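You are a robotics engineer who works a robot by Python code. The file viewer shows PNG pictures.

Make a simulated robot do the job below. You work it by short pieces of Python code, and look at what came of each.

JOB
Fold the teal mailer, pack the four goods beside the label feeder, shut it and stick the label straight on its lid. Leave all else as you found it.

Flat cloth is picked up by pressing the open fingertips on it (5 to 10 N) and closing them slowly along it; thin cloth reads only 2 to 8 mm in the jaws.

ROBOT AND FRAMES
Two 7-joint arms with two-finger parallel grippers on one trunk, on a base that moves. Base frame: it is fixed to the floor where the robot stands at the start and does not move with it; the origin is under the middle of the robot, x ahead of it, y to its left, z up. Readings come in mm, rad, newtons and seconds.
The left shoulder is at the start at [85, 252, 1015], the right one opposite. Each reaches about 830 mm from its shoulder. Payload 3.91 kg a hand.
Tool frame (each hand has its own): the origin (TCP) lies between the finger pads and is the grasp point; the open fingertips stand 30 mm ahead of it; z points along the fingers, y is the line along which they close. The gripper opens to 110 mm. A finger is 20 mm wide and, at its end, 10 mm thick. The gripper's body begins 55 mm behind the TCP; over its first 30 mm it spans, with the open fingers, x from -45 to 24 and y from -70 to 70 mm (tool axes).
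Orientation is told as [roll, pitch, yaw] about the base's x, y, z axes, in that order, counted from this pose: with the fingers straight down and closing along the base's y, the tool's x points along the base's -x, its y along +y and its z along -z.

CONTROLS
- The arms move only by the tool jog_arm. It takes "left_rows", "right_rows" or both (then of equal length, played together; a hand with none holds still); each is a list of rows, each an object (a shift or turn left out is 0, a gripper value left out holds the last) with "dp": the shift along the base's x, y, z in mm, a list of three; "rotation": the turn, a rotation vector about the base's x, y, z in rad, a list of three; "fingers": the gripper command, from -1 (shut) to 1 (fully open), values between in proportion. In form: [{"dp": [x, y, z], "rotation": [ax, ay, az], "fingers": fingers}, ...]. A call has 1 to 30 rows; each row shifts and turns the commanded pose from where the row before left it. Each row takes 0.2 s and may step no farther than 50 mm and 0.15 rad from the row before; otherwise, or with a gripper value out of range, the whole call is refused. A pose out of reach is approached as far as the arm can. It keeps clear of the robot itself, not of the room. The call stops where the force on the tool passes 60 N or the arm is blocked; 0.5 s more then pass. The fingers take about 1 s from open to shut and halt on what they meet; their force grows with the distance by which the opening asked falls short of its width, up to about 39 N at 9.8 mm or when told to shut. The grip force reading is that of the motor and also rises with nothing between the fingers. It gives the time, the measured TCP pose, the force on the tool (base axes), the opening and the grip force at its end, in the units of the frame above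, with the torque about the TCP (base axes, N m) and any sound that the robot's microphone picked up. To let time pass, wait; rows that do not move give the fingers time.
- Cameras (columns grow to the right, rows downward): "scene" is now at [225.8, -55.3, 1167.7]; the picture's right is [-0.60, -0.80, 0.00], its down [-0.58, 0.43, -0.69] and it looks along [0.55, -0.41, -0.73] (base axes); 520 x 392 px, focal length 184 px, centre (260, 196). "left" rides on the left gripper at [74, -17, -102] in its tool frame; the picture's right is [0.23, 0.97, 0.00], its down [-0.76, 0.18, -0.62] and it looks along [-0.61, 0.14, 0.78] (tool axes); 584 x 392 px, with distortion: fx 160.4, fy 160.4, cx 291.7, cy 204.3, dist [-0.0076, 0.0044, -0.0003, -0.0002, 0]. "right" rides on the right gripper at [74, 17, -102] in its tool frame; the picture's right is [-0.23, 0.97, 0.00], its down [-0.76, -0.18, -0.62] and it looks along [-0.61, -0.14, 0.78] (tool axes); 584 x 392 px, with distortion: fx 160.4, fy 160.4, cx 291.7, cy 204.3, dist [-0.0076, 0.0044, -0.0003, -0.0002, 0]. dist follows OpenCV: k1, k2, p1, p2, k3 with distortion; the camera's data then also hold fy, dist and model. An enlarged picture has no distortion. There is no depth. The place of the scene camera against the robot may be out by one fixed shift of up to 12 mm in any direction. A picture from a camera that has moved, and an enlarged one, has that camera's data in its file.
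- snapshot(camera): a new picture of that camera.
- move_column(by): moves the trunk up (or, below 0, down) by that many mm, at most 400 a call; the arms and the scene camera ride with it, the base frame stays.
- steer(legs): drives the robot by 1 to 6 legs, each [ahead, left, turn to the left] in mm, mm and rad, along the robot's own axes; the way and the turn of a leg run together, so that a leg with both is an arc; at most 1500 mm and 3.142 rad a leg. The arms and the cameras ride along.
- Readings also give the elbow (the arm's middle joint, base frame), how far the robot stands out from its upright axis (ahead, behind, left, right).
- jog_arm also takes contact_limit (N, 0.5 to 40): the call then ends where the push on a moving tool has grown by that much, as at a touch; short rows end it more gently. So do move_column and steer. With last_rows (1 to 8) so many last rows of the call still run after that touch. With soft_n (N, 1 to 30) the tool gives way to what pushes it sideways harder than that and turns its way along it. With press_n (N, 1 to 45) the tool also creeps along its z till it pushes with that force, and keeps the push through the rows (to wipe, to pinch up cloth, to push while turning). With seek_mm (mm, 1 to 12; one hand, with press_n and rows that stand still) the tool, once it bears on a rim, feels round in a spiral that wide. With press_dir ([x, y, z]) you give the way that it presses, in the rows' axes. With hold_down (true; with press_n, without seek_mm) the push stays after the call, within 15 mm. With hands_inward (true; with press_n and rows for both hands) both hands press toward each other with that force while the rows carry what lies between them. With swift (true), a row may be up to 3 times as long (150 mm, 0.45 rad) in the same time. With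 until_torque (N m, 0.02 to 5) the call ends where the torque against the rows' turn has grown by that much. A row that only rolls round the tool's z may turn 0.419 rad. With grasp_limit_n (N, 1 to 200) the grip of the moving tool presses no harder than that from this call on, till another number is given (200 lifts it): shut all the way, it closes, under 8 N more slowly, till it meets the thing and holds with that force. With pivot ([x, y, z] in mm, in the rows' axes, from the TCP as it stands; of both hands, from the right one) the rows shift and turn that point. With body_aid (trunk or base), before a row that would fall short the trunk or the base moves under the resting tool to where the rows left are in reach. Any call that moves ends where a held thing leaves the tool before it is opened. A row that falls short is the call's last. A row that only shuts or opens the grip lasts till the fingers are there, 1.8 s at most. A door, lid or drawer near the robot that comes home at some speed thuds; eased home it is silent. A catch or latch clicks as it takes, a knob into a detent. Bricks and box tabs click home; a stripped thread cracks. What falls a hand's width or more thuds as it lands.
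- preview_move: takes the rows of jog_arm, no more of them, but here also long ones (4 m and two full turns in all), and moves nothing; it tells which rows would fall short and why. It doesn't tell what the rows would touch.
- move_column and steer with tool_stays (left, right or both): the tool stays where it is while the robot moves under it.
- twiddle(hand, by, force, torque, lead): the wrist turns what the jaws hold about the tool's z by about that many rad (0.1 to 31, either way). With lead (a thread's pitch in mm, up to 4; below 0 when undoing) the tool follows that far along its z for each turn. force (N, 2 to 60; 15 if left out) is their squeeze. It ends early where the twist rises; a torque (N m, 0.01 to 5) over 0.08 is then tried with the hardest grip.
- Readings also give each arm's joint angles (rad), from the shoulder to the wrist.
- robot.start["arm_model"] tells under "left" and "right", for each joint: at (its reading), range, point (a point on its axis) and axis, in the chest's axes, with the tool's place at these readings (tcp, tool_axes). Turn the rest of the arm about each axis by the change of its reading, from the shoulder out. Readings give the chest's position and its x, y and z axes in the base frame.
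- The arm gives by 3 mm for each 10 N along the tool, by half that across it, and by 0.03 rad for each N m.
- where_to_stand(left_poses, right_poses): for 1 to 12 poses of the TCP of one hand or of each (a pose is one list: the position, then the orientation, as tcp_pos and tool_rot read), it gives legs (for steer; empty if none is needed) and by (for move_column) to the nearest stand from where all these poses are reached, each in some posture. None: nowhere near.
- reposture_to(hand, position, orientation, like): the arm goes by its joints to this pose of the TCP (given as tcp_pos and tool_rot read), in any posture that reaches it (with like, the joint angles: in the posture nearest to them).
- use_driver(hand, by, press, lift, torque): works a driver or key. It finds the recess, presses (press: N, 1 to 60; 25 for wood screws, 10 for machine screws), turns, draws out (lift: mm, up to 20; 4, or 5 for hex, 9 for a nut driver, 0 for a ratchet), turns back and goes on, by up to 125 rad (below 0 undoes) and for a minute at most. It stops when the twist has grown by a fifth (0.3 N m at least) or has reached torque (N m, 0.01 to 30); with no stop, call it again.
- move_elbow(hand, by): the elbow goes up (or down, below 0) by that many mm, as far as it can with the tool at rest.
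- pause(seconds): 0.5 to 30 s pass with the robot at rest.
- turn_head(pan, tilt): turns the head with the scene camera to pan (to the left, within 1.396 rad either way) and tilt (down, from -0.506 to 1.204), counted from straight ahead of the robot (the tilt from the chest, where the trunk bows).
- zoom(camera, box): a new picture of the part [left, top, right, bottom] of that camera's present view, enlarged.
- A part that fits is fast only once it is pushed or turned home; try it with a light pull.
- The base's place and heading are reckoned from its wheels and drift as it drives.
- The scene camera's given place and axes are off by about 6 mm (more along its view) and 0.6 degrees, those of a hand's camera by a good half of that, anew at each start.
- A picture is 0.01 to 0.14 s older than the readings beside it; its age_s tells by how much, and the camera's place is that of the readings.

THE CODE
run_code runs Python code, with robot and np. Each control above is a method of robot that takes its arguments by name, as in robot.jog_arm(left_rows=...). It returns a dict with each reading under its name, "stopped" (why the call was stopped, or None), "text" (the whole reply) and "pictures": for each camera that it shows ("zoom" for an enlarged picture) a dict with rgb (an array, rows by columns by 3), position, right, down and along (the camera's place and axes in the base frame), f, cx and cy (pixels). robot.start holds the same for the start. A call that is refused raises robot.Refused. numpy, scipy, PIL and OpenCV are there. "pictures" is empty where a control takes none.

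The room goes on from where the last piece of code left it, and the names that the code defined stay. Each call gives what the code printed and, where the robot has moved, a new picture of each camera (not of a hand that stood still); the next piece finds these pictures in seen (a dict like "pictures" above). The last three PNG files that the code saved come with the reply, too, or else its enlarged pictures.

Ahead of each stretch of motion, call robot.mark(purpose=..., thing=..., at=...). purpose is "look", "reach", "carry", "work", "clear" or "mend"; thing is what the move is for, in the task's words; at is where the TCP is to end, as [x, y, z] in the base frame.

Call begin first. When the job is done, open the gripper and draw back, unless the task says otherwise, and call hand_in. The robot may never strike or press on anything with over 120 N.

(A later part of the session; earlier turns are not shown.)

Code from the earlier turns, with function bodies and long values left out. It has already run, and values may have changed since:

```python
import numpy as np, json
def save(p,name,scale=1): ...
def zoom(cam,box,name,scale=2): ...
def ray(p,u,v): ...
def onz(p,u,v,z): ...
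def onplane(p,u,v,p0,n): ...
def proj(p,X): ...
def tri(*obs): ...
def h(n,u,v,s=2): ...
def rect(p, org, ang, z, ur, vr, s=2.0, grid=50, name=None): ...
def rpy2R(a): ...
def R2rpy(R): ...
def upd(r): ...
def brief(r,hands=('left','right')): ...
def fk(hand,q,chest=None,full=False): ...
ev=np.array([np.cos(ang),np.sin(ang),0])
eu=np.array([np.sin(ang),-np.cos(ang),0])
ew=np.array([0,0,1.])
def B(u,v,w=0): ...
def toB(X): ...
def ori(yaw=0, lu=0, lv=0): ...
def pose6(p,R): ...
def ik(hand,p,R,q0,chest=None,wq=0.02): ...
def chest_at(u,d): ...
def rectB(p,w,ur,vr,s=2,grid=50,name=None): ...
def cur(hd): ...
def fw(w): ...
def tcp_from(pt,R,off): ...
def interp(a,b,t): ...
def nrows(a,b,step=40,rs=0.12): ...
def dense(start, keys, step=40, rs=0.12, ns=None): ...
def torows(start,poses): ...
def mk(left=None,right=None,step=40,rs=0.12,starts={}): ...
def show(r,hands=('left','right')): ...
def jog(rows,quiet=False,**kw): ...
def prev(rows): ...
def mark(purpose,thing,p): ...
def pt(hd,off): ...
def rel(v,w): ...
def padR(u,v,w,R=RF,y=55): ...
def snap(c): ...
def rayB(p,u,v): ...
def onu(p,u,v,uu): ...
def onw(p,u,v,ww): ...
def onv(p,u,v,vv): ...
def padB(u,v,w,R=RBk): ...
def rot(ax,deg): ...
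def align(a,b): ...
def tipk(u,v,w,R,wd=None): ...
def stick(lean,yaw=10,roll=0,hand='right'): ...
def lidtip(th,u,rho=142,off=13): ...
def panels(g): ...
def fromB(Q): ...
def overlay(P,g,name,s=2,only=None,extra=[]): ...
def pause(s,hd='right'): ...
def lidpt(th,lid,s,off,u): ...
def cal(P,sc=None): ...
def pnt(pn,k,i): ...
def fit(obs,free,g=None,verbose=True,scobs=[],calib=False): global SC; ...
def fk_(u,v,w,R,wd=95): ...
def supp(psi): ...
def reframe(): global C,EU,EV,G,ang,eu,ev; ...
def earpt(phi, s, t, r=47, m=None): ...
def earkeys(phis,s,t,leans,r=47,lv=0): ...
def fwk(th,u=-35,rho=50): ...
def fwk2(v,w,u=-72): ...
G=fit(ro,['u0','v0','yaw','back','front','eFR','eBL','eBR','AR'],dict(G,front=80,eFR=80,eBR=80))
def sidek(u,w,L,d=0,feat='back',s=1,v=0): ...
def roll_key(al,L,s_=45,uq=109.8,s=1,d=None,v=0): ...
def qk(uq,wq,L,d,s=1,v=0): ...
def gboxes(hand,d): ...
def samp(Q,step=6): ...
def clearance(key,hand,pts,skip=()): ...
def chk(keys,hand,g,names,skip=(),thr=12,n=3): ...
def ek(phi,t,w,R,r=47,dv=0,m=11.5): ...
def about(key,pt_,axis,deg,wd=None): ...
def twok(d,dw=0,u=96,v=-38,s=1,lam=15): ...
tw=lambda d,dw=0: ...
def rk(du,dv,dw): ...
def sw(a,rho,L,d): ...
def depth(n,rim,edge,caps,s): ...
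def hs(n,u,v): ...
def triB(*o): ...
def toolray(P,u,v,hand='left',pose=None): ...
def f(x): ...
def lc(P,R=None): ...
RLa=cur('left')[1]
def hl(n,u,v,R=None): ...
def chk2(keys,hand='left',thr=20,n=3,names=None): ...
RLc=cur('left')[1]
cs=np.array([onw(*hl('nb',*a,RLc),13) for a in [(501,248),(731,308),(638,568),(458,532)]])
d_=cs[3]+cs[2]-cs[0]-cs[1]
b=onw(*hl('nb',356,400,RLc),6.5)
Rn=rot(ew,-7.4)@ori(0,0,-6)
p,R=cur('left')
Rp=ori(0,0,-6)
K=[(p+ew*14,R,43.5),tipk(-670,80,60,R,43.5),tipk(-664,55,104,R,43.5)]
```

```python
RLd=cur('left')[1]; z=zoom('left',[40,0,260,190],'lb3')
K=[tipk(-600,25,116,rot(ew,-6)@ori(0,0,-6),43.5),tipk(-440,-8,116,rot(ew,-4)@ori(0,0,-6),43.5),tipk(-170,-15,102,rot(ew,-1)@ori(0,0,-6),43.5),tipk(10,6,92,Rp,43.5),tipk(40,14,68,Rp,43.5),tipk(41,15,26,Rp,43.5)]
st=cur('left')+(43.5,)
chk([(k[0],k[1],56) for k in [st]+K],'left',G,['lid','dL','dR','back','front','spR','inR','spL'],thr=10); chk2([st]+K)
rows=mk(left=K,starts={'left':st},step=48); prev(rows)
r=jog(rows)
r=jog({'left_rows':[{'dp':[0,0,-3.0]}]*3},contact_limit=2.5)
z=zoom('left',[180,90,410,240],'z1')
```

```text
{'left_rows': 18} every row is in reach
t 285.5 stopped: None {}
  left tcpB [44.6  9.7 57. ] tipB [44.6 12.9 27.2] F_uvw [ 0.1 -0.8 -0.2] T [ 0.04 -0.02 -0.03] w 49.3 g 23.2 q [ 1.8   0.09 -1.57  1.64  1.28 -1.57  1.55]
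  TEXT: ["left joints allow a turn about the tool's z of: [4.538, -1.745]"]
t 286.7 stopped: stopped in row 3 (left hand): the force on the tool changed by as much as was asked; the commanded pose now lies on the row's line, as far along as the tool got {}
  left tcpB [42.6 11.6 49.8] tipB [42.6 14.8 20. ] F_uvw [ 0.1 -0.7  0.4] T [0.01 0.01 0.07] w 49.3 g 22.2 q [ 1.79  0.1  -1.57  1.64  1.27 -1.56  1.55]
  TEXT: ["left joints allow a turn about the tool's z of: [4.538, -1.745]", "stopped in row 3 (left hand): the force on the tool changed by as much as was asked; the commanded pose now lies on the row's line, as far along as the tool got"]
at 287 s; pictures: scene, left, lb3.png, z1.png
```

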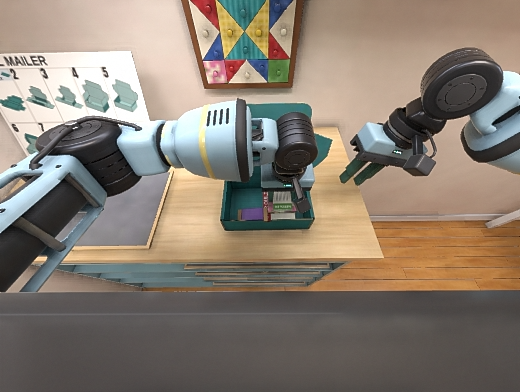

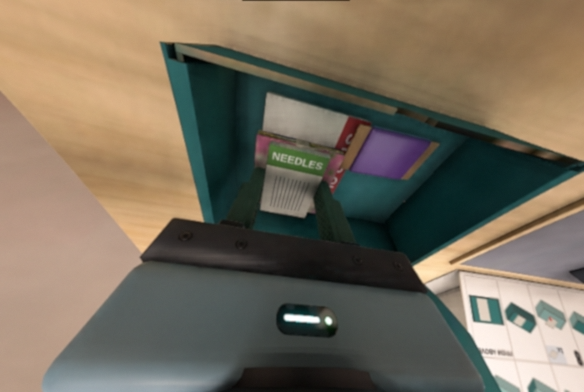

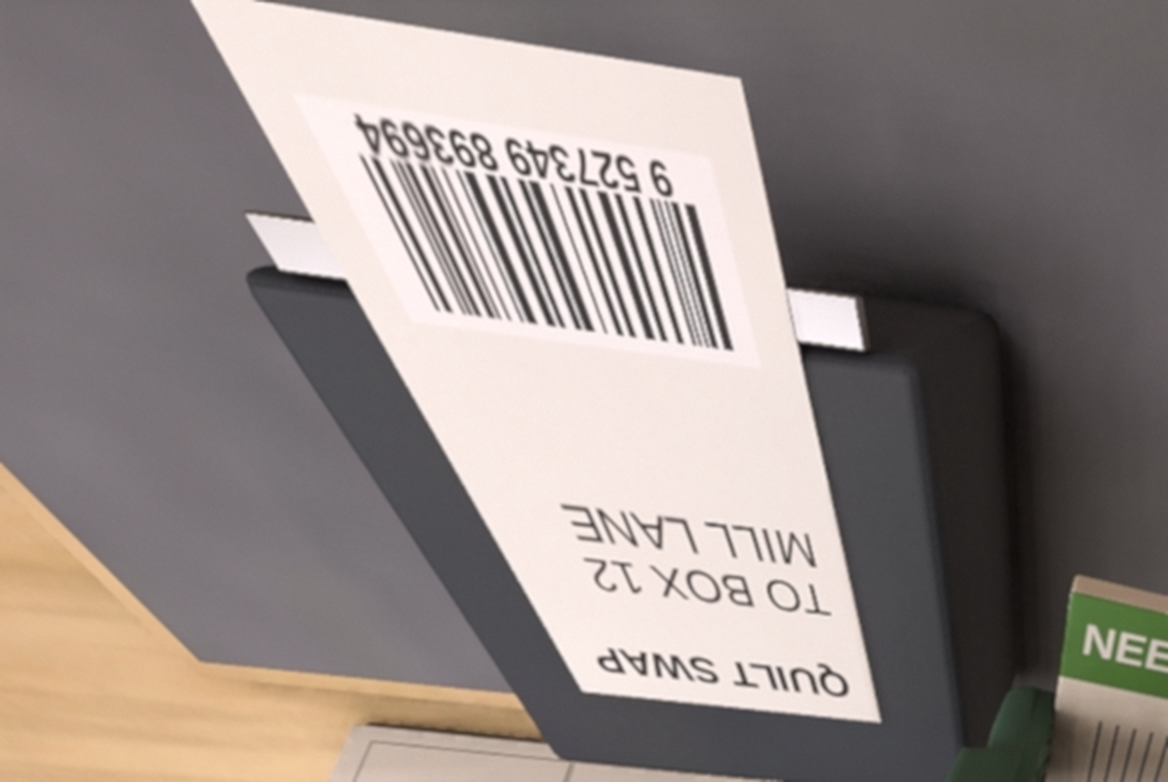

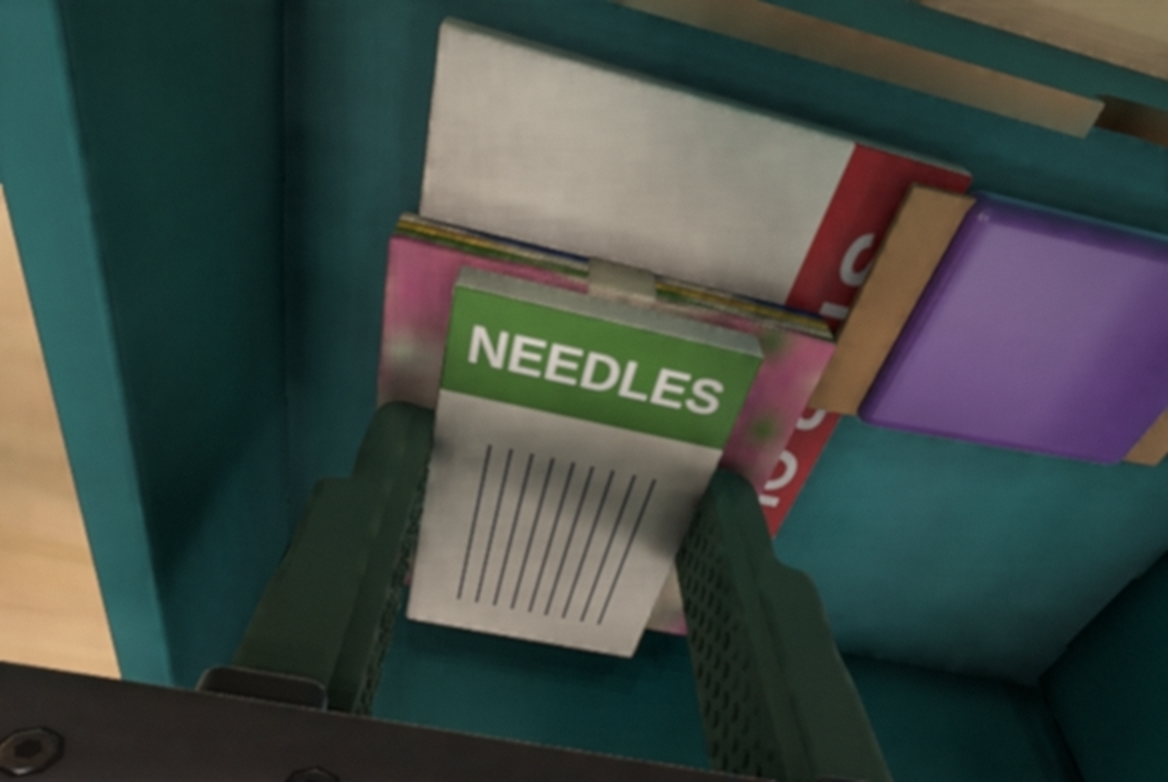

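```python
p,R=cur('left')
K=[(p+ew*30,R,56),tipk(30,5,88,ori(0,0,-5),56),tipk(-60,-12,115,ori(-8,-3,-3),50),tipk(-200,-5,170,ori(-50,-22,0),44),tipk(-205,30,205,ori(-72,-32,0),44)]
chk([(p,R,56)]+K,'left',G,['lid','dL','dR','tuck','back','front','spL'],thr=15)
rows=mk(left=K,starts={'left':(p,R,56)},step=48,rs=0.13); rows['left_rows']=[{'fingers':fw(56)}]+rows['left_rows']; prev(rows)
mark('reach','teal mailer left dust flap',tipk(-133,78,153,ori(-90,-38,0))[0])
r=jog(rows)
RLe=cur('left')[1]; Pl=snap('left'); Pr=snap('right')
overlay(lc(Pl),G,'l.png'); overlay(Pr,G,'r.png')
z=zoom('scene',[185,90,345,240],'s1')
```

```text
{'left_rows': 17} every row is in reach
t 290.6 stopped: None {}
  left tcpB [-220.9   30.7  232.2] tipB [-205.    30.8  206.8] F_uvw [0.  0.  0.4] T [ 0.01 -0.01 -0.02] w 43.9 g 0.1 q [ 1.75  1.   -1.02  1.93  1.9  -1.49 -0.31]
  TEXT: ["left joints allow a turn about the tool's z of: [2.618, -3.316]"]
at 291 s; pictures: scene, left, l.png, r.png, s1.png
```

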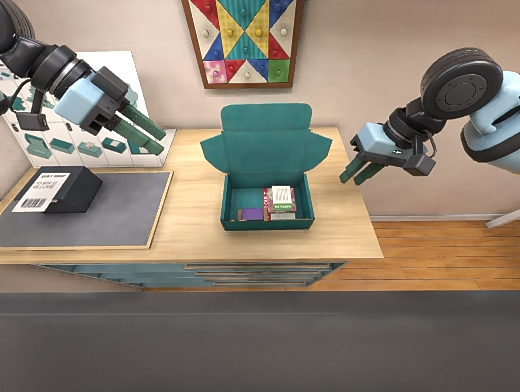

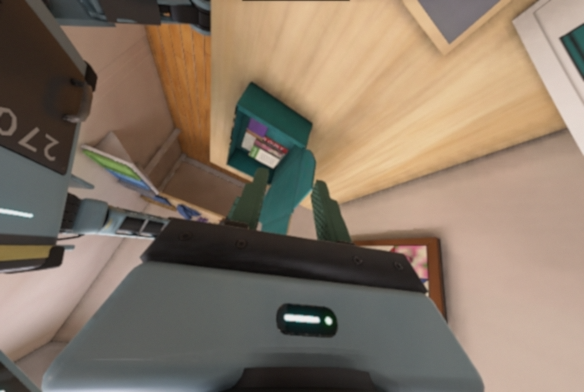

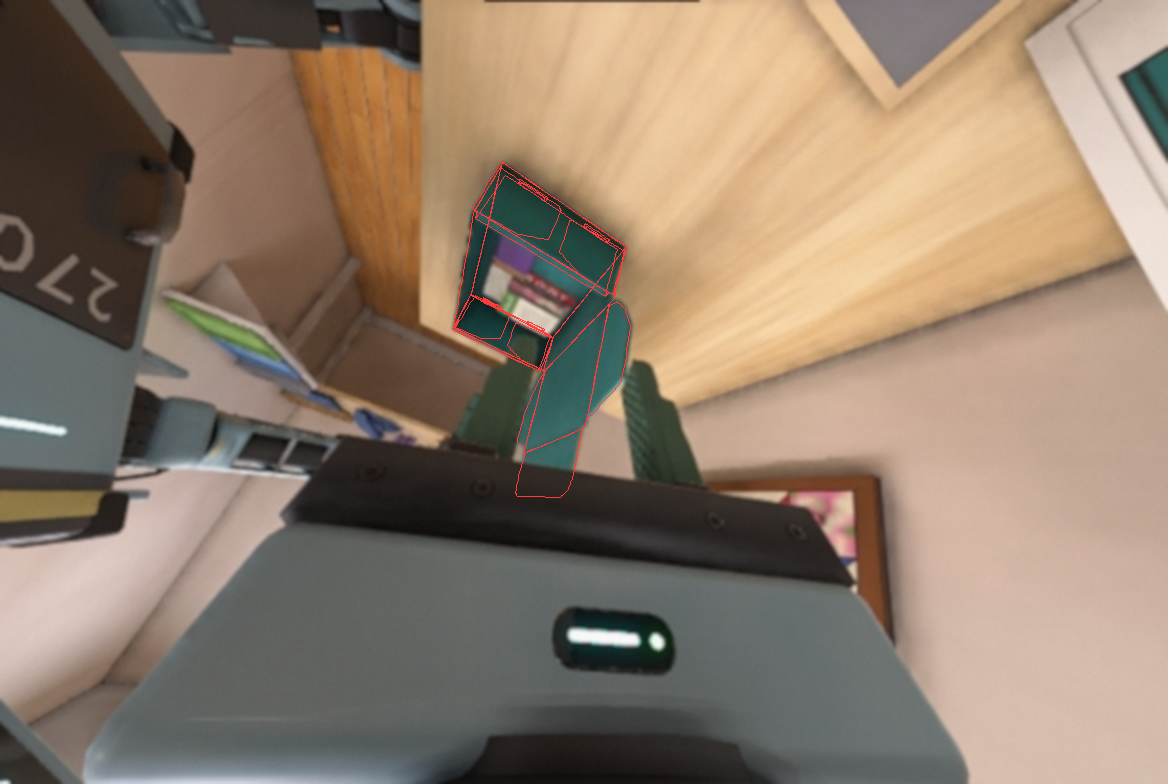

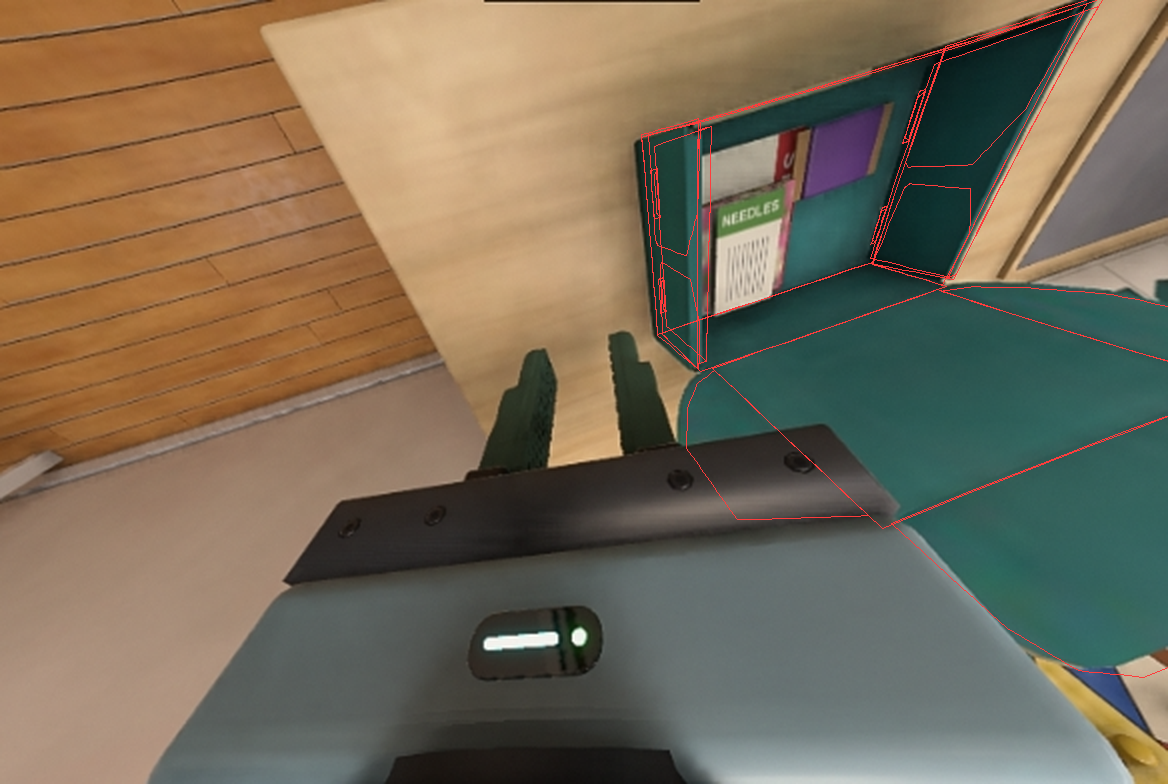

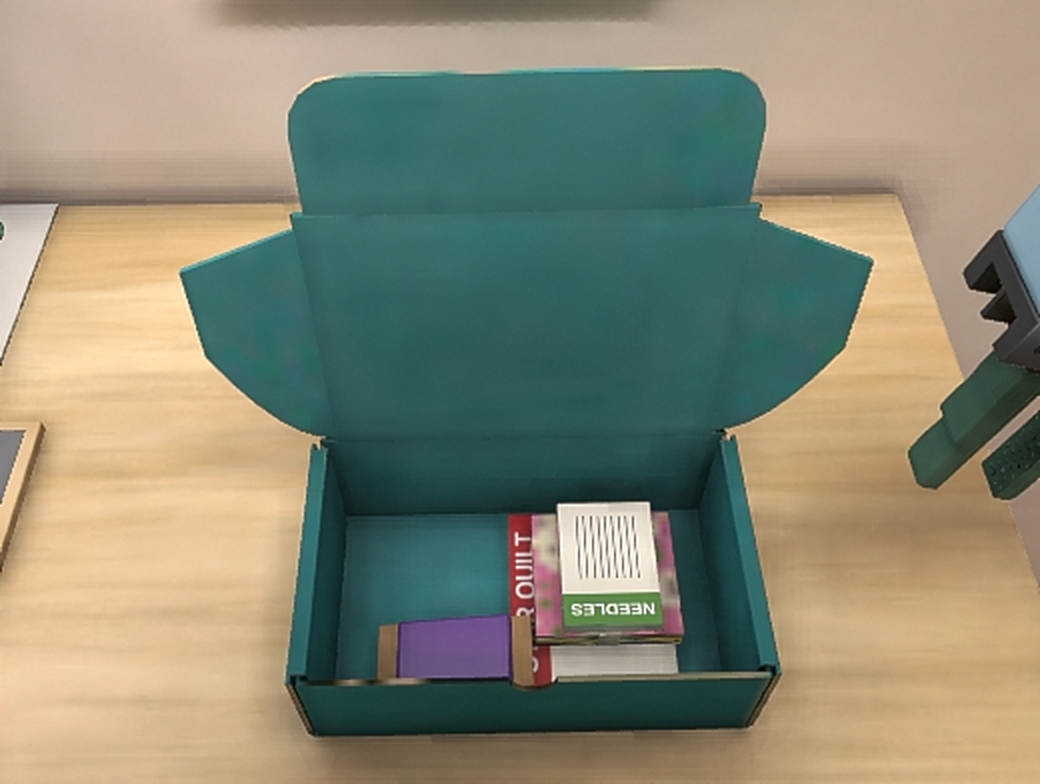

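```python
z=zoom('left',[215,70,335,240],'l1'); 
z=zoom('right',[305,0,584,230],'r1')
z=zoom('scene',[192,95,340,195],'s2'); overlay(cal(z),G,'s2.png')
```

```text
at 291 s; pictures: l1.png, r1.png, s2.png
```

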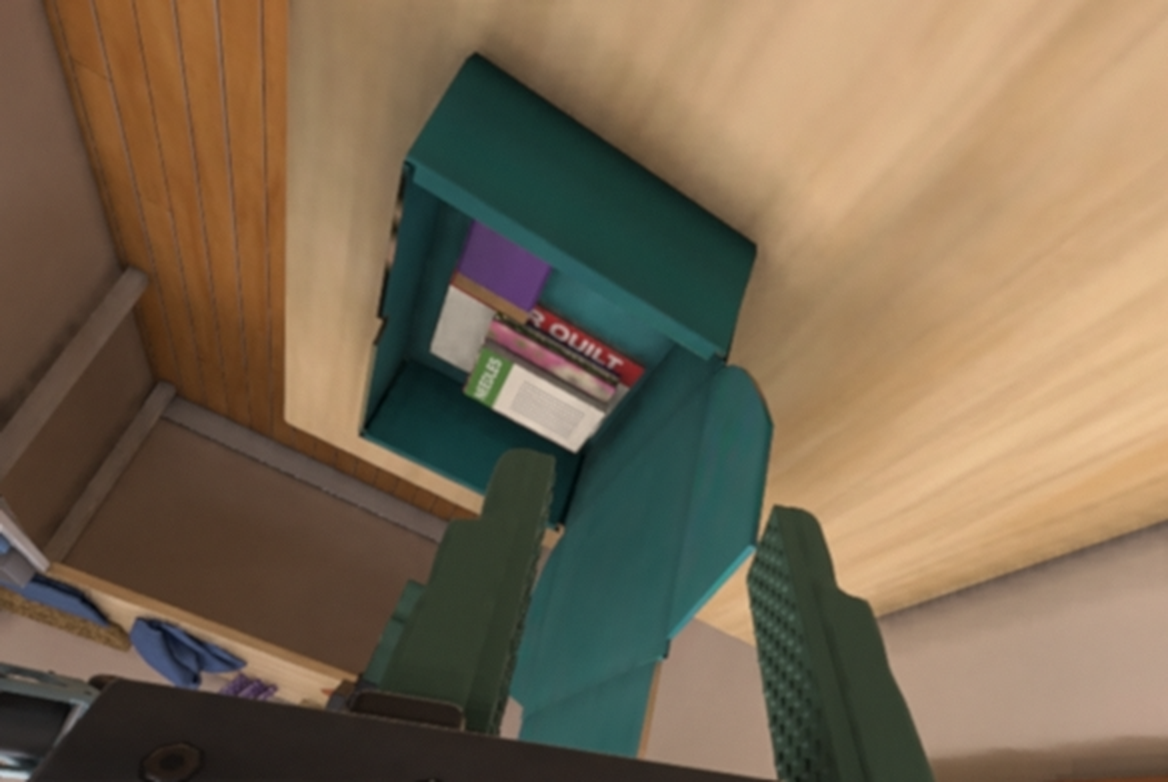

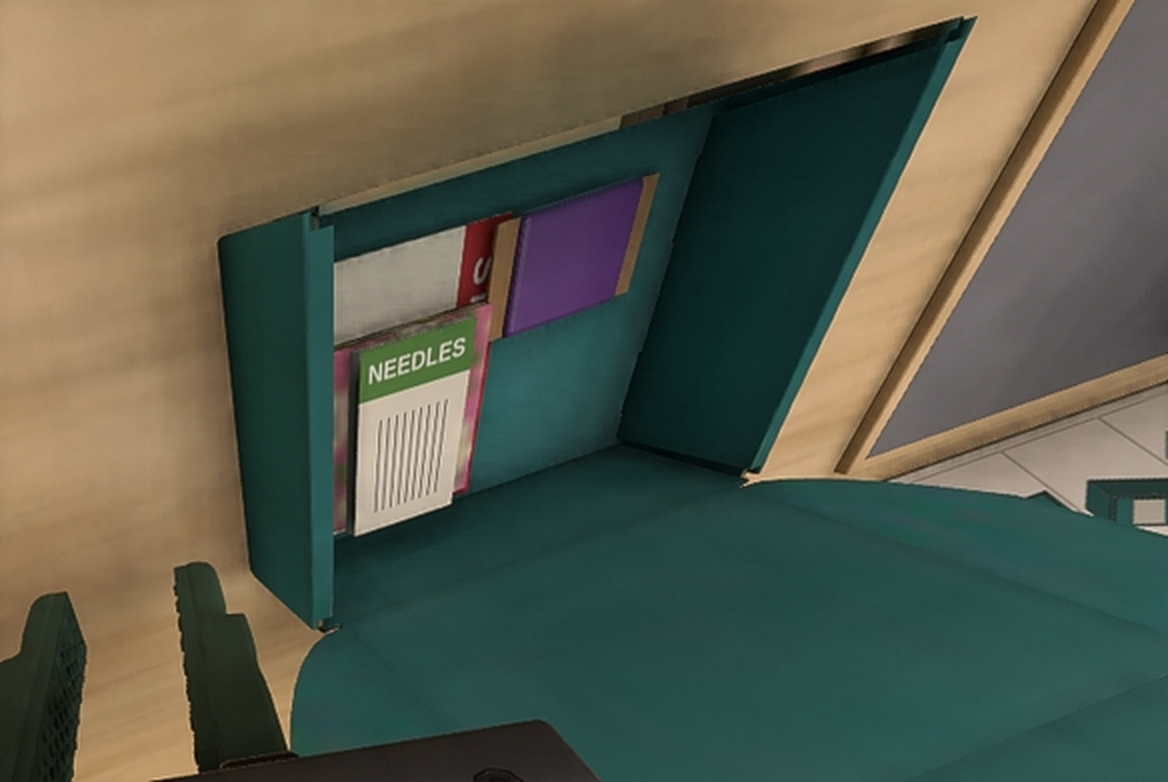

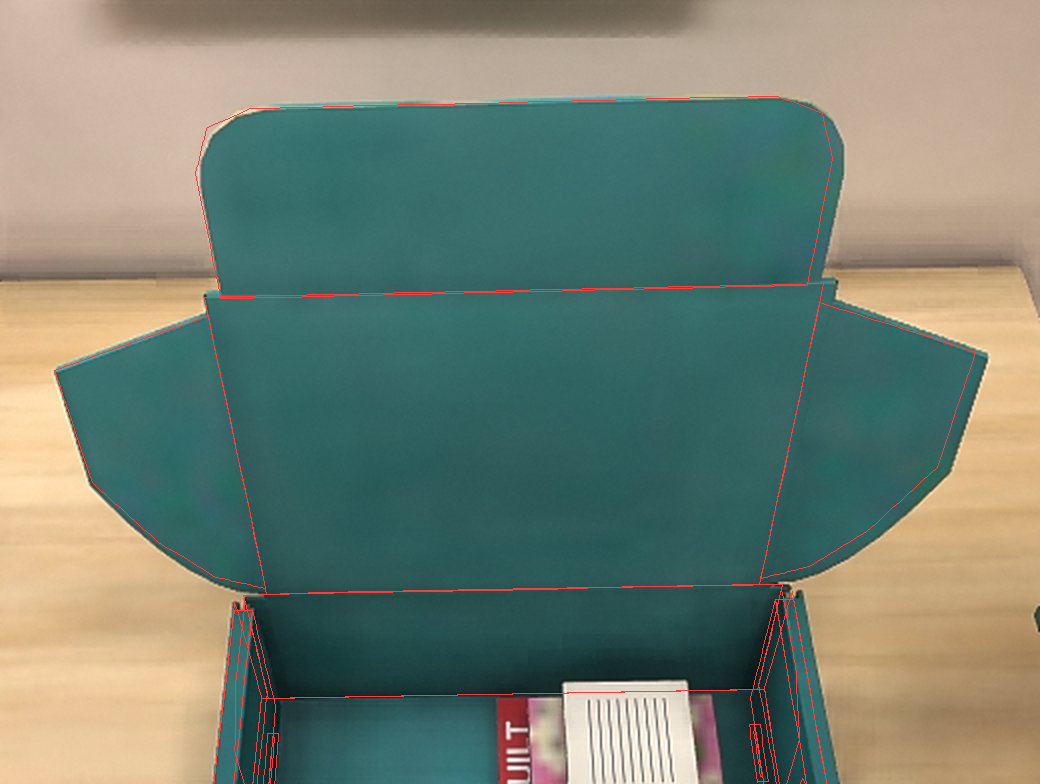

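```python
L_=lambda u,v: hl('l1',u,v,RLe)
print('left cam bottom corners',onw(*L_(476,53),0),onw(*L_(757,245),0),'top',onw(*L_(407,160),66),onw(*L_(728,355),66),onw(*L_(360,433),66))
print('right cam bottom',onw(*h('r1',218,237),0),onw(*h('r1',250,572),0),'top',onw(*h('r1',308,213),66),onw(*h('r1',313,625),66),onw(*h('r1',977,17),66),onw(*h('r1',760,471),66))
print('tri FL top',triB(L_(407,160),h('r1',977,17)),'FR top',triB(L_(360,433),h('r1',308,213)))
print('flap corner',triB(L_(752,546),hs('s2',55,371)),triB(L_(773,425),hs('s2',90,485)),'lid corner',triB(L_(668,655),hs('s2',205,294)),'flap root',triB(L_(668,638),hs('s2',208,312)))
for nm,q in {'Lc':(205,294),'Rc':(836,280),'Lf':(55,371),'Rf':(988,355),'Lf2':(90,485),'Rf2':(951,472),'tuckL':(219,295),'tuckR':(822,282)}.items():
    o,d=rayB(*hs('s2',*q)); n_=np.array([0,np.cos(np.radians(5)),-np.sin(np.radians(5))]); k=((np.array([0,65.5,1])-o)@n_)/(d@n_); print(nm,(o+k*d).round(1))
```

```text
left cam bottom corners [-108.   -67.4    0. ] [-108.    65.1    0. ] top [-109.9  -68.    66. ] [-111.    66.5   66. ] [100.1 -68.2  66. ]
right cam bottom [110.6 -67.7   0. ] [109.9  67.3   0. ] top [112.  -67.8  66. ] [112.1  62.9  66. ] [-103.6  -69.5   66. ] [-104.5   63.2   66. ]
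tri FL top (array([-107.5,  -69. ,   63.7]), [0.4, 0.4]) FR top (array([109.3, -68.5,  61.4]), [0.8, 0.8])
flap corner (array([-150.9,   80.1,  167. ]), [1.2, 1.2]) (array([-151.4,   75.5,  120.8]), [0.3, 0.3]) lid corner (array([-97.3,  84.6, 191.8]), [1.4, 1.4]) flap root (array([-97.4,  83. , 186. ]), [1.8, 1.8])
Lc [-96.4  82.5 195.3]
Rc [ 97.3  82.5 195.3]
Lf [-150.4   80.2  168.6]
Rf [152.   80.  166.9]
Lf2 [-151.5   76.   120.6]
Rf2 [153.3  75.8 118.4]
tuckL [-92.2  82.5 194.9]
tuckR [ 93.2  82.4 194.7]
at 291 s; pictures: none, as the robot has not moved
```

```python
G.update(u0=0.8,v0=-1,yaw=0,back=86.5,lid=-2.3,front=90.3); reframe()
HV,HW,TH0,LW=71.0,65.0,96.0,96.5
def lidf(th):
    t=np.radians(th); return -np.cos(t)*ev+np.sin(t)*ew, -np.sin(t)*ev-np.cos(t)*ew
def dustk(s,th,phi,d,x=34,y=82,al=38,back=0,off=0,dw=0):
    a,n=lidf(th); ph=np.radians(phi); A=np.radians(al)
    f=s*np.cos(ph)*eu+np.sin(ph)*n; g=-s*np.sin(ph)*eu+np.cos(ph)*n
    z=-(np.cos(A)*a+np.sin(A)*f); xt=np.cos(A)*f-np.sin(A)*a
    R=np.c_[xt,np.cross(z,xt),z]
    tip=B(s*LW,HV,HW+dw)+y*a+x*f-back*z+off*g
    return (tip-30*z,R,d)
def tuckk(th,tau,u,R,s=38,extra=0):
    a,n=lidf(th); t=np.radians(tau); td=np.cos(t)*a+np.sin(t)*n; o=np.sin(t)*a-np.cos(t)*n
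    m=1.5+9.5*abs(o@R[:,0])+9*abs(o@R[:,1])+extra
    tip=B(u,HV,HW)+129*a+s*td+m*o
    return (tip-30*R[:,2],R,0)
Rt=ori(90,15,0)
KL=[dustk(-1,TH0,0,40,back=75,off=16),dustk(-1,TH0,0,34,back=50),dustk(-1,TH0,0,30,back=25),dustk(-1,TH0,0,24,back=0),dustk(-1,TH0,0,24,back=0)]
KR=[tipk(195,30,195,ori(25,15,0),10),tipk(150,80,272,ori(55,15,0),0),tipk(-10,116,274,ori(85,15,0),0),tipk(-62,116,258,Rt,0),tuckk(TH0,0,-66,Rt,extra=10)]
stL=cur('left')+(44,); stR=cur('right')+(28,)
chk([stL]+KL,'left',G,['lid','tuck','dL'],thr=12); print('-'); chk([stR]+KR,'right',G,['lid','tuck','dR'],thr=12)
rowsA=mk(left=KL,right=KR,starts={'left':stL,'right':stR},step=48,rs=0.13); prev(rowsA)
KT=[tuckk(TH0,t,-66,Rt) for t in (10,25,40,55,70,85,100,112)]
print([toB(k[0]+30*k[1][:,2]).round() for k in KT])
KR2=[tuckk(TH0,85,-62,Rt,extra=8),tuckk(TH0,55,-40,ori(90,17,0),extra=22),tipk(100,66,268,ori(90,26,0),20),tipk(170,84,226,ori(90,36,0),34),dustk(1,TH0,0,34,back=45),dustk(1,TH0,0,24)]
chk([KT[-1]]+KR2,'right',dict(G,tuck=56),['lid','dR'],thr=12); chk(KR2[1:],'right',dict(G,tuck=56),['tuck'],thr=12)
prev(mk(right=KR+KT+KR2,starts={'right':stR},step=200,rs=1))
phis=np.linspace(0,95,8)[1:]; ths=np.linspace(TH0,44,5)[1:]
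FL=[dustk(-1,TH0,p_,0) for p_ in phis]+[dustk(-1,t_,95,0) for t_ in ths]; FR=[dustk(1,TH0,p_,0) for p_ in phis]+[dustk(1,t_,95,0) for t_ in ths]
prev(mk(left=KL+[KL[-1]]*7+FL,right=KR+[KT[-1]]+KR2+FR,starts={'left':stL,'right':stR},step=300,rs=1))
```

```text
5 [-130.   80.  147.] {'dL': (10.4, 'f-')}
-
5 [-66. 109. 229.] {'tuck': (9.2, 'f+')}
{'left_rows': 17, 'right_rows': 17} every row is in reach
[array([-66.,  92., 232.]), array([-66.,  82., 233.]), array([-66.,  72., 231.]), array([-66.,  62., 225.]), array([-66.,  54., 217.]), array([-66.,  48., 206.]), array([-66.,  46., 195.]), array([-66.,  46., 189.])]
{'right_rows': 19} every row is in reach
{'left_rows': 23, 'right_rows': 23} left hand would fall short: row 23 (row 23: joint 6, 7 at its end (1 is at the shoulder); short by 12.0 mm and 0.105 rad; another posture of the arm reaches the last pose; with body_aid the robot looks for a place from which the rows are in reach)
right hand would fall short: row 23 (row 23: joint 3, 6, 7 at its end (1 is at the shoulder); short by 12.0 mm and 0.087 rad; another posture of the arm reaches the last pose; with body_aid the robot looks for a place from which the rows are in reach)
at 291 s; pictures: scene
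```

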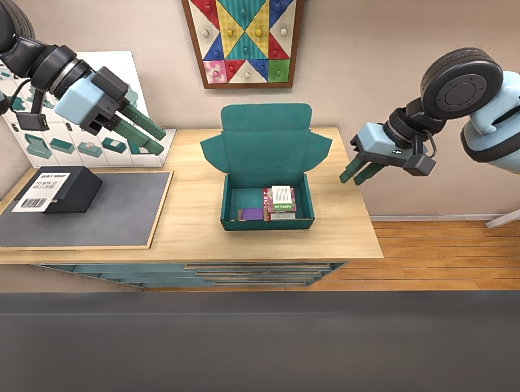

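```python
def plan(al,thend):
    D=lambda *a,**k: dustk(*a,al=al,x=34,y=84,**k)
    KL=[D(-1,TH0,0,40,back=70,off=12),D(-1,TH0,0,34,back=50),D(-1,TH0,0,30,back=25),D(-1,TH0,0,24),D(-1,TH0,0,24)]
    KR2=[tuckk(TH0,85,-62,Rt,extra=8),tuckk(TH0,55,-40,ori(90,17,0),extra=22),tipk(100,66,268,ori(90,22,0),20),tipk(168,84,232,ori(90,al,0),34),D(1,TH0,0,34,back=45),D(1,TH0,0,24)]
    phis=np.linspace(0,95,7)[1:]; ths=np.linspace(TH0,thend,9)[1:]
    FL=[D(-1,TH0,p_,0) for p_ in phis]+[D(-1,t_,95,0) for t_ in ths]; FR=[D(1,TH0,p_,0) for p_ in phis]+[D(1,t_,95,0) for t_ in ths]
    return KL,KR2,FL,FR,ths
for al in (28,22):
    KL,KR2,FL,FR,ths=plan(al,36); print(al,ths)
    rows=mk(left=KL+[KL[-1]]*7+FL,right=KR+[KT[-1]]+KR2+FR,starts={'left':stL,'right':stR},step=300,rs=1); prev(rows)
    for tk in (50,58,66):
        g=dict(G,tuck=tk); chk(FR[:6],'right',g,['tuck','lid'],thr=10)
```

```text
28 [88.5 81.  73.5 66.  58.5 51.  43.5 36. ]
{'left_rows': 26, 'right_rows': 26} left hand would fall short: row 26 (row 26: joint 6, 7 at its end (1 is at the shoulder); short by 11.0 mm and 0.087 rad; another posture of the arm reaches the last pose; with body_aid the robot looks for a place from which the rows are in reach)
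right hand would fall short: row 24, 26 (row 24: joint 4, 6 at its end (1 is at the shoulder); short by 16.0 mm and 0.14 rad; another posture of the arm reaches the last pose; with body_aid the robot looks for a place from which the rows are in reach)
4 [103.  47. 152.] {'tuck': (9.9, 'body')}
5 [ 94.  46. 152.] {'tuck': (4.4, 'body')}
5 [ 94.  46. 152.] {'tuck': (8.0, 'body')}
5 [ 94.  46. 152.] {'tuck': (2.5, 'F+')}
22 [88.5 81.  73.5 66.  58.5 51.  43.5 36. ]
{'left_rows': 26, 'right_rows': 26} right hand would fall short: row 24, 25 (row 24: joint 4 at its end (1 is at the shoulder); short by 13.0 mm and 0.105 rad; another posture of the arm reaches the last pose; with body_aid the robot looks for a place from which the rows are in reach)
4 [103.  47. 152.] {'tuck': (6.8, 'body')}
5 [ 94.  46. 152.] {'tuck': (2.5, 'body')}
4 [103.  47. 152.] {'tuck': (8.8, 'F+')}
5 [ 94.  46. 152.] {'tuck': (1.3, 'F+')}
4 [103.  47. 152.] {'tuck': (5.1, 'F+')}
5 [ 94.  46. 152.] {'tuck': (-3.3, 'F+')}
at 291 s; pictures: scene
```

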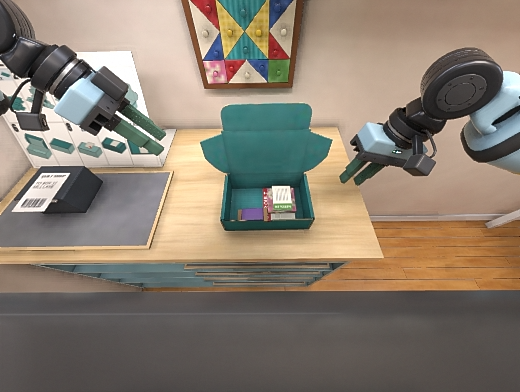

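```python
def sh(k,dv): return (k[0]+ev*dv,k[1],k[2])
for al,DVS in ((32,70),(30,90)):
    KL,KR2,FL,FR,ths=plan(al,38); print(al,DVS,ths)
    ds=np.r_[np.zeros(6),np.linspace(0,DVS,6)[1:],[DVS]*3]
    FL=[sh(k,d) for k,d in zip(FL,ds)]; FR=[sh(k,d) for k,d in zip(FR,ds)]
    rows=mk(left=KL+[KL[-1]]*7+FL,right=KR+[KT[-1]]+KR2+FR,starts={'left':stL,'right':stR},step=300,rs=1); prev(rows)
```

```text
32 70 [88.75 81.5  74.25 67.   59.75 52.5  45.25 38.  ]
{'left_rows': 26, 'right_rows': 26} every row is in reach
30 90 [88.75 81.5  74.25 67.   59.75 52.5  45.25 38.  ]
{'left_rows': 26, 'right_rows': 26} every row is in reach
at 291 s; pictures: scene
```

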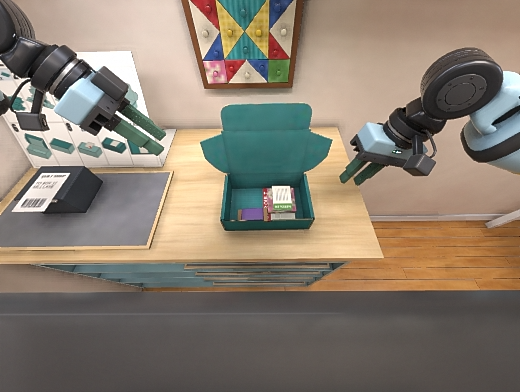

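```python
AL=32
KL,KR2,FL,FR,ths=plan(AL,40)
D=lambda *a,**k: dustk(*a,al=AL,x=34,y=84,**k)
rowsA=mk(left=KL,right=KR,starts={'left':cur('left')+(44,),'right':cur('right')+(28,)},step=48,rs=0.13)
mark('reach','teal mailer left dust flap and tuck flap',KL[-1][0])
r=jog(rowsA)
z=zoom('left',[215,110,365,240],'l1')
Pr=snap('right'); overlay(Pr,G,'r.png')
```

```text
t 294.5 stopped: None {}
  left tcpB [-146.2   81.5  173.4] tipB [-130.3   78.8  148.1] F_uvw [-0.2 -0.1 -0.4] T [0.01 0.   0.02] w 23.8 g 0.1 q [ 1.71  0.72 -1.12  1.69  1.8  -1.46 -0.6 ]
  right tcpB [-55.7 109.7 257.1] tipB [-63.6 109.7 228.1] F_uvw [-0.4  0.1 -0.5] T [-0.02  0.   -0.01] w 0.0 g 27.3 q [ 2.06  0.09 -1.26  1.22  1.64 -1.65 -0.43]
  TEXT: ["left joints allow a turn about the tool's z of: [2.443, -3.665]", "right joints allow a turn about the tool's z of: [3.491, -2.443]"]
at 294 s; pictures: scene, right, left, l1.png, r.png
```

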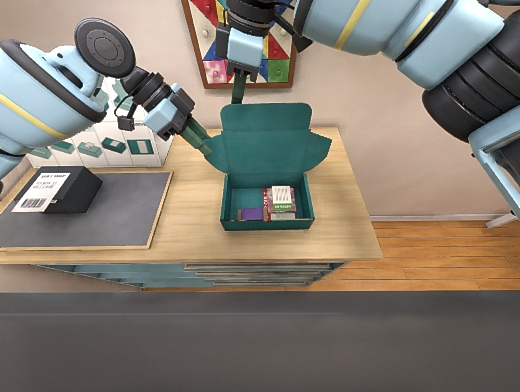

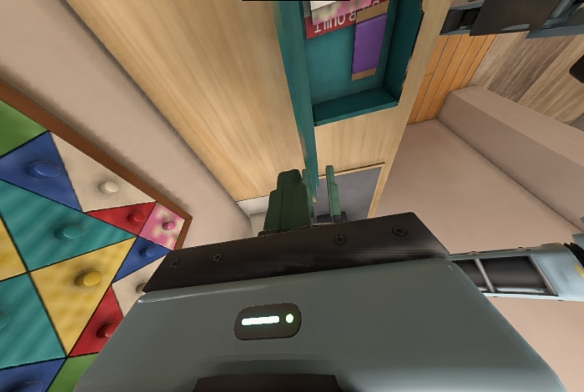

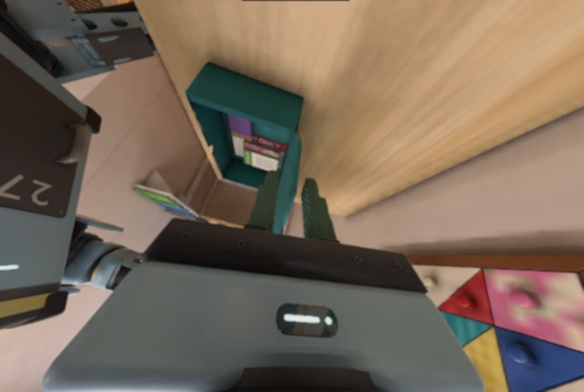

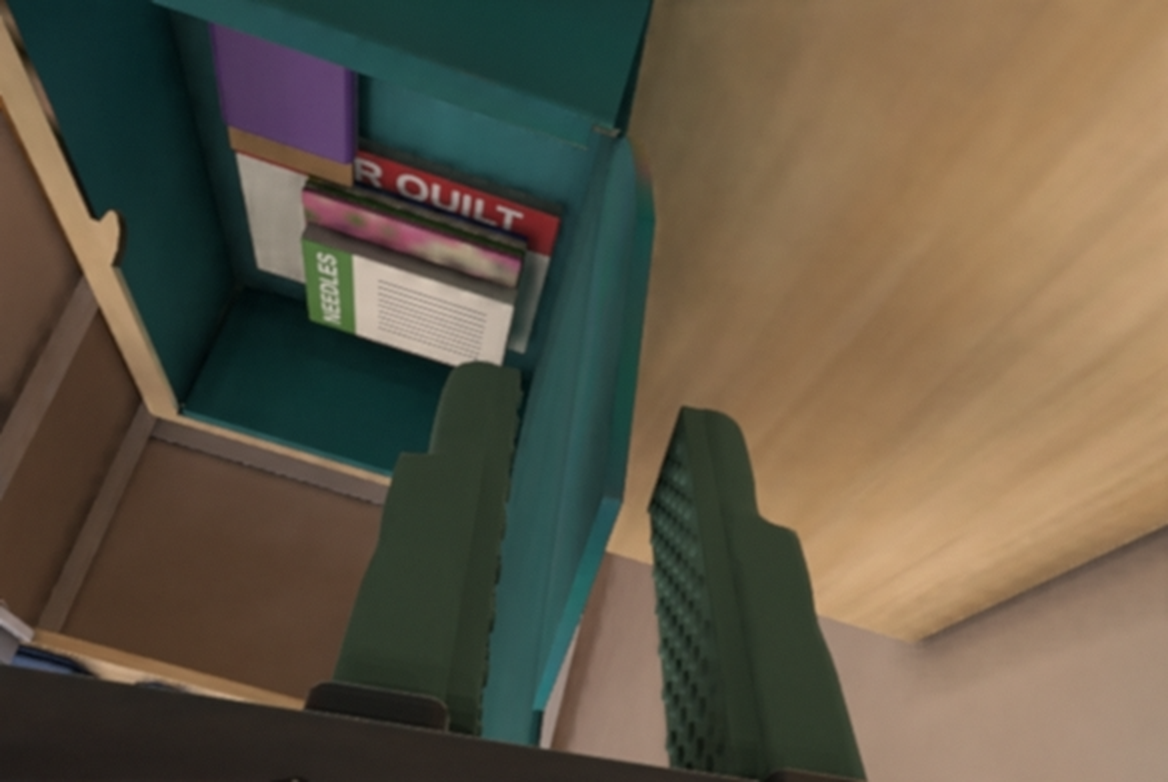

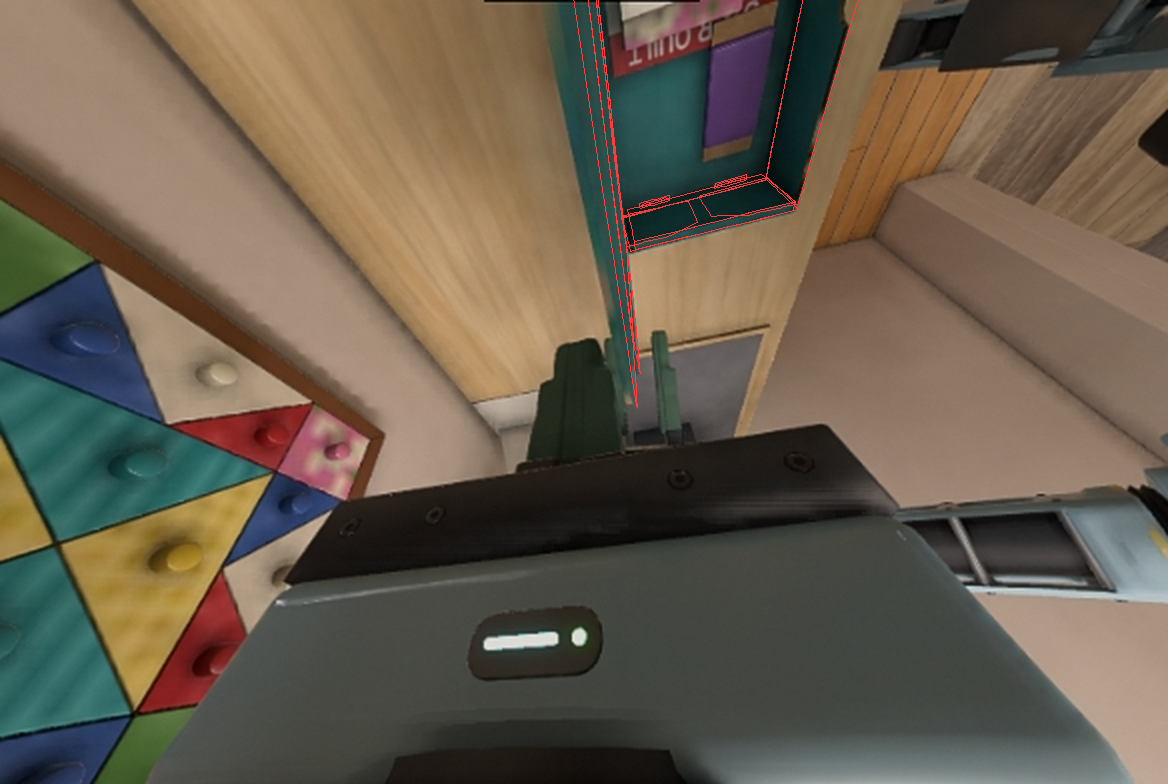

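```python
r=jog({'left_rows':[{'fingers':-1}]})
mark('work','teal mailer tuck flap',KT[-1][0])
r=jog(mk(right=KT[:4],starts={'right':KR[-1]})); show(r,['left'])
g=dict(G,tuck=55)
Pl=snap('left'); overlay(lc(Pl),g,'l.png'); Pr=snap('right'); overlay(Pr,g,'r.png')
z=zoom('scene',[185,80,345,240],'s1'); overlay(cal(z),g,'s1.png')
```

```text
t 295.1 stopped: None {}
  left tcpB [-146.5   81.7  173.4] tipB [-130.5   79.   148.1] F_uvw [0.1 0.4 0.3] T [ 0.04 -0.01  0.02] w 2.2 g 38.9 q [ 1.71  0.72 -1.12  1.69  1.8  -1.46 -0.6 ]
  TEXT: ['left_mean force: [0.18, 0.17, 0.02]', 'right_mean force: [-0.2, -0.4, -0.2]', "left joints allow a turn about the tool's z of: [2.443, -3.665]"]
t 296.2 stopped: None {}
  right tcpB [-56.4  64.  255.6] tipB [-64.4  64.4 226.7] F_uvw [-2.9  6.5  3.1] T [ 0.18  0.09 -0.14] w 0.0 g 27.1 q [ 2.05  0.16 -1.26  1.45  1.66 -1.63 -0.26]
  TEXT: ["right joints allow a turn about the tool's z of: [3.316, -2.618]"]
t 296.2 stopped: None {}
  left tcpB [-145.1   78.7  175. ] tipB [-129.5   76.   149.5] F_uvw [ 3.6 -6.1  1.6] T [ 0.38  0.38 -0.41] w 2.1 g 38.3 q [ 1.72  0.72 -1.12  1.7   1.79 -1.47 -0.6 ]
  TEXT: ["right joints allow a turn about the tool's z of: [3.316, -2.618]"]
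at 296 s; pictures: scene, right, left, l.png, r.png, s1.png
```

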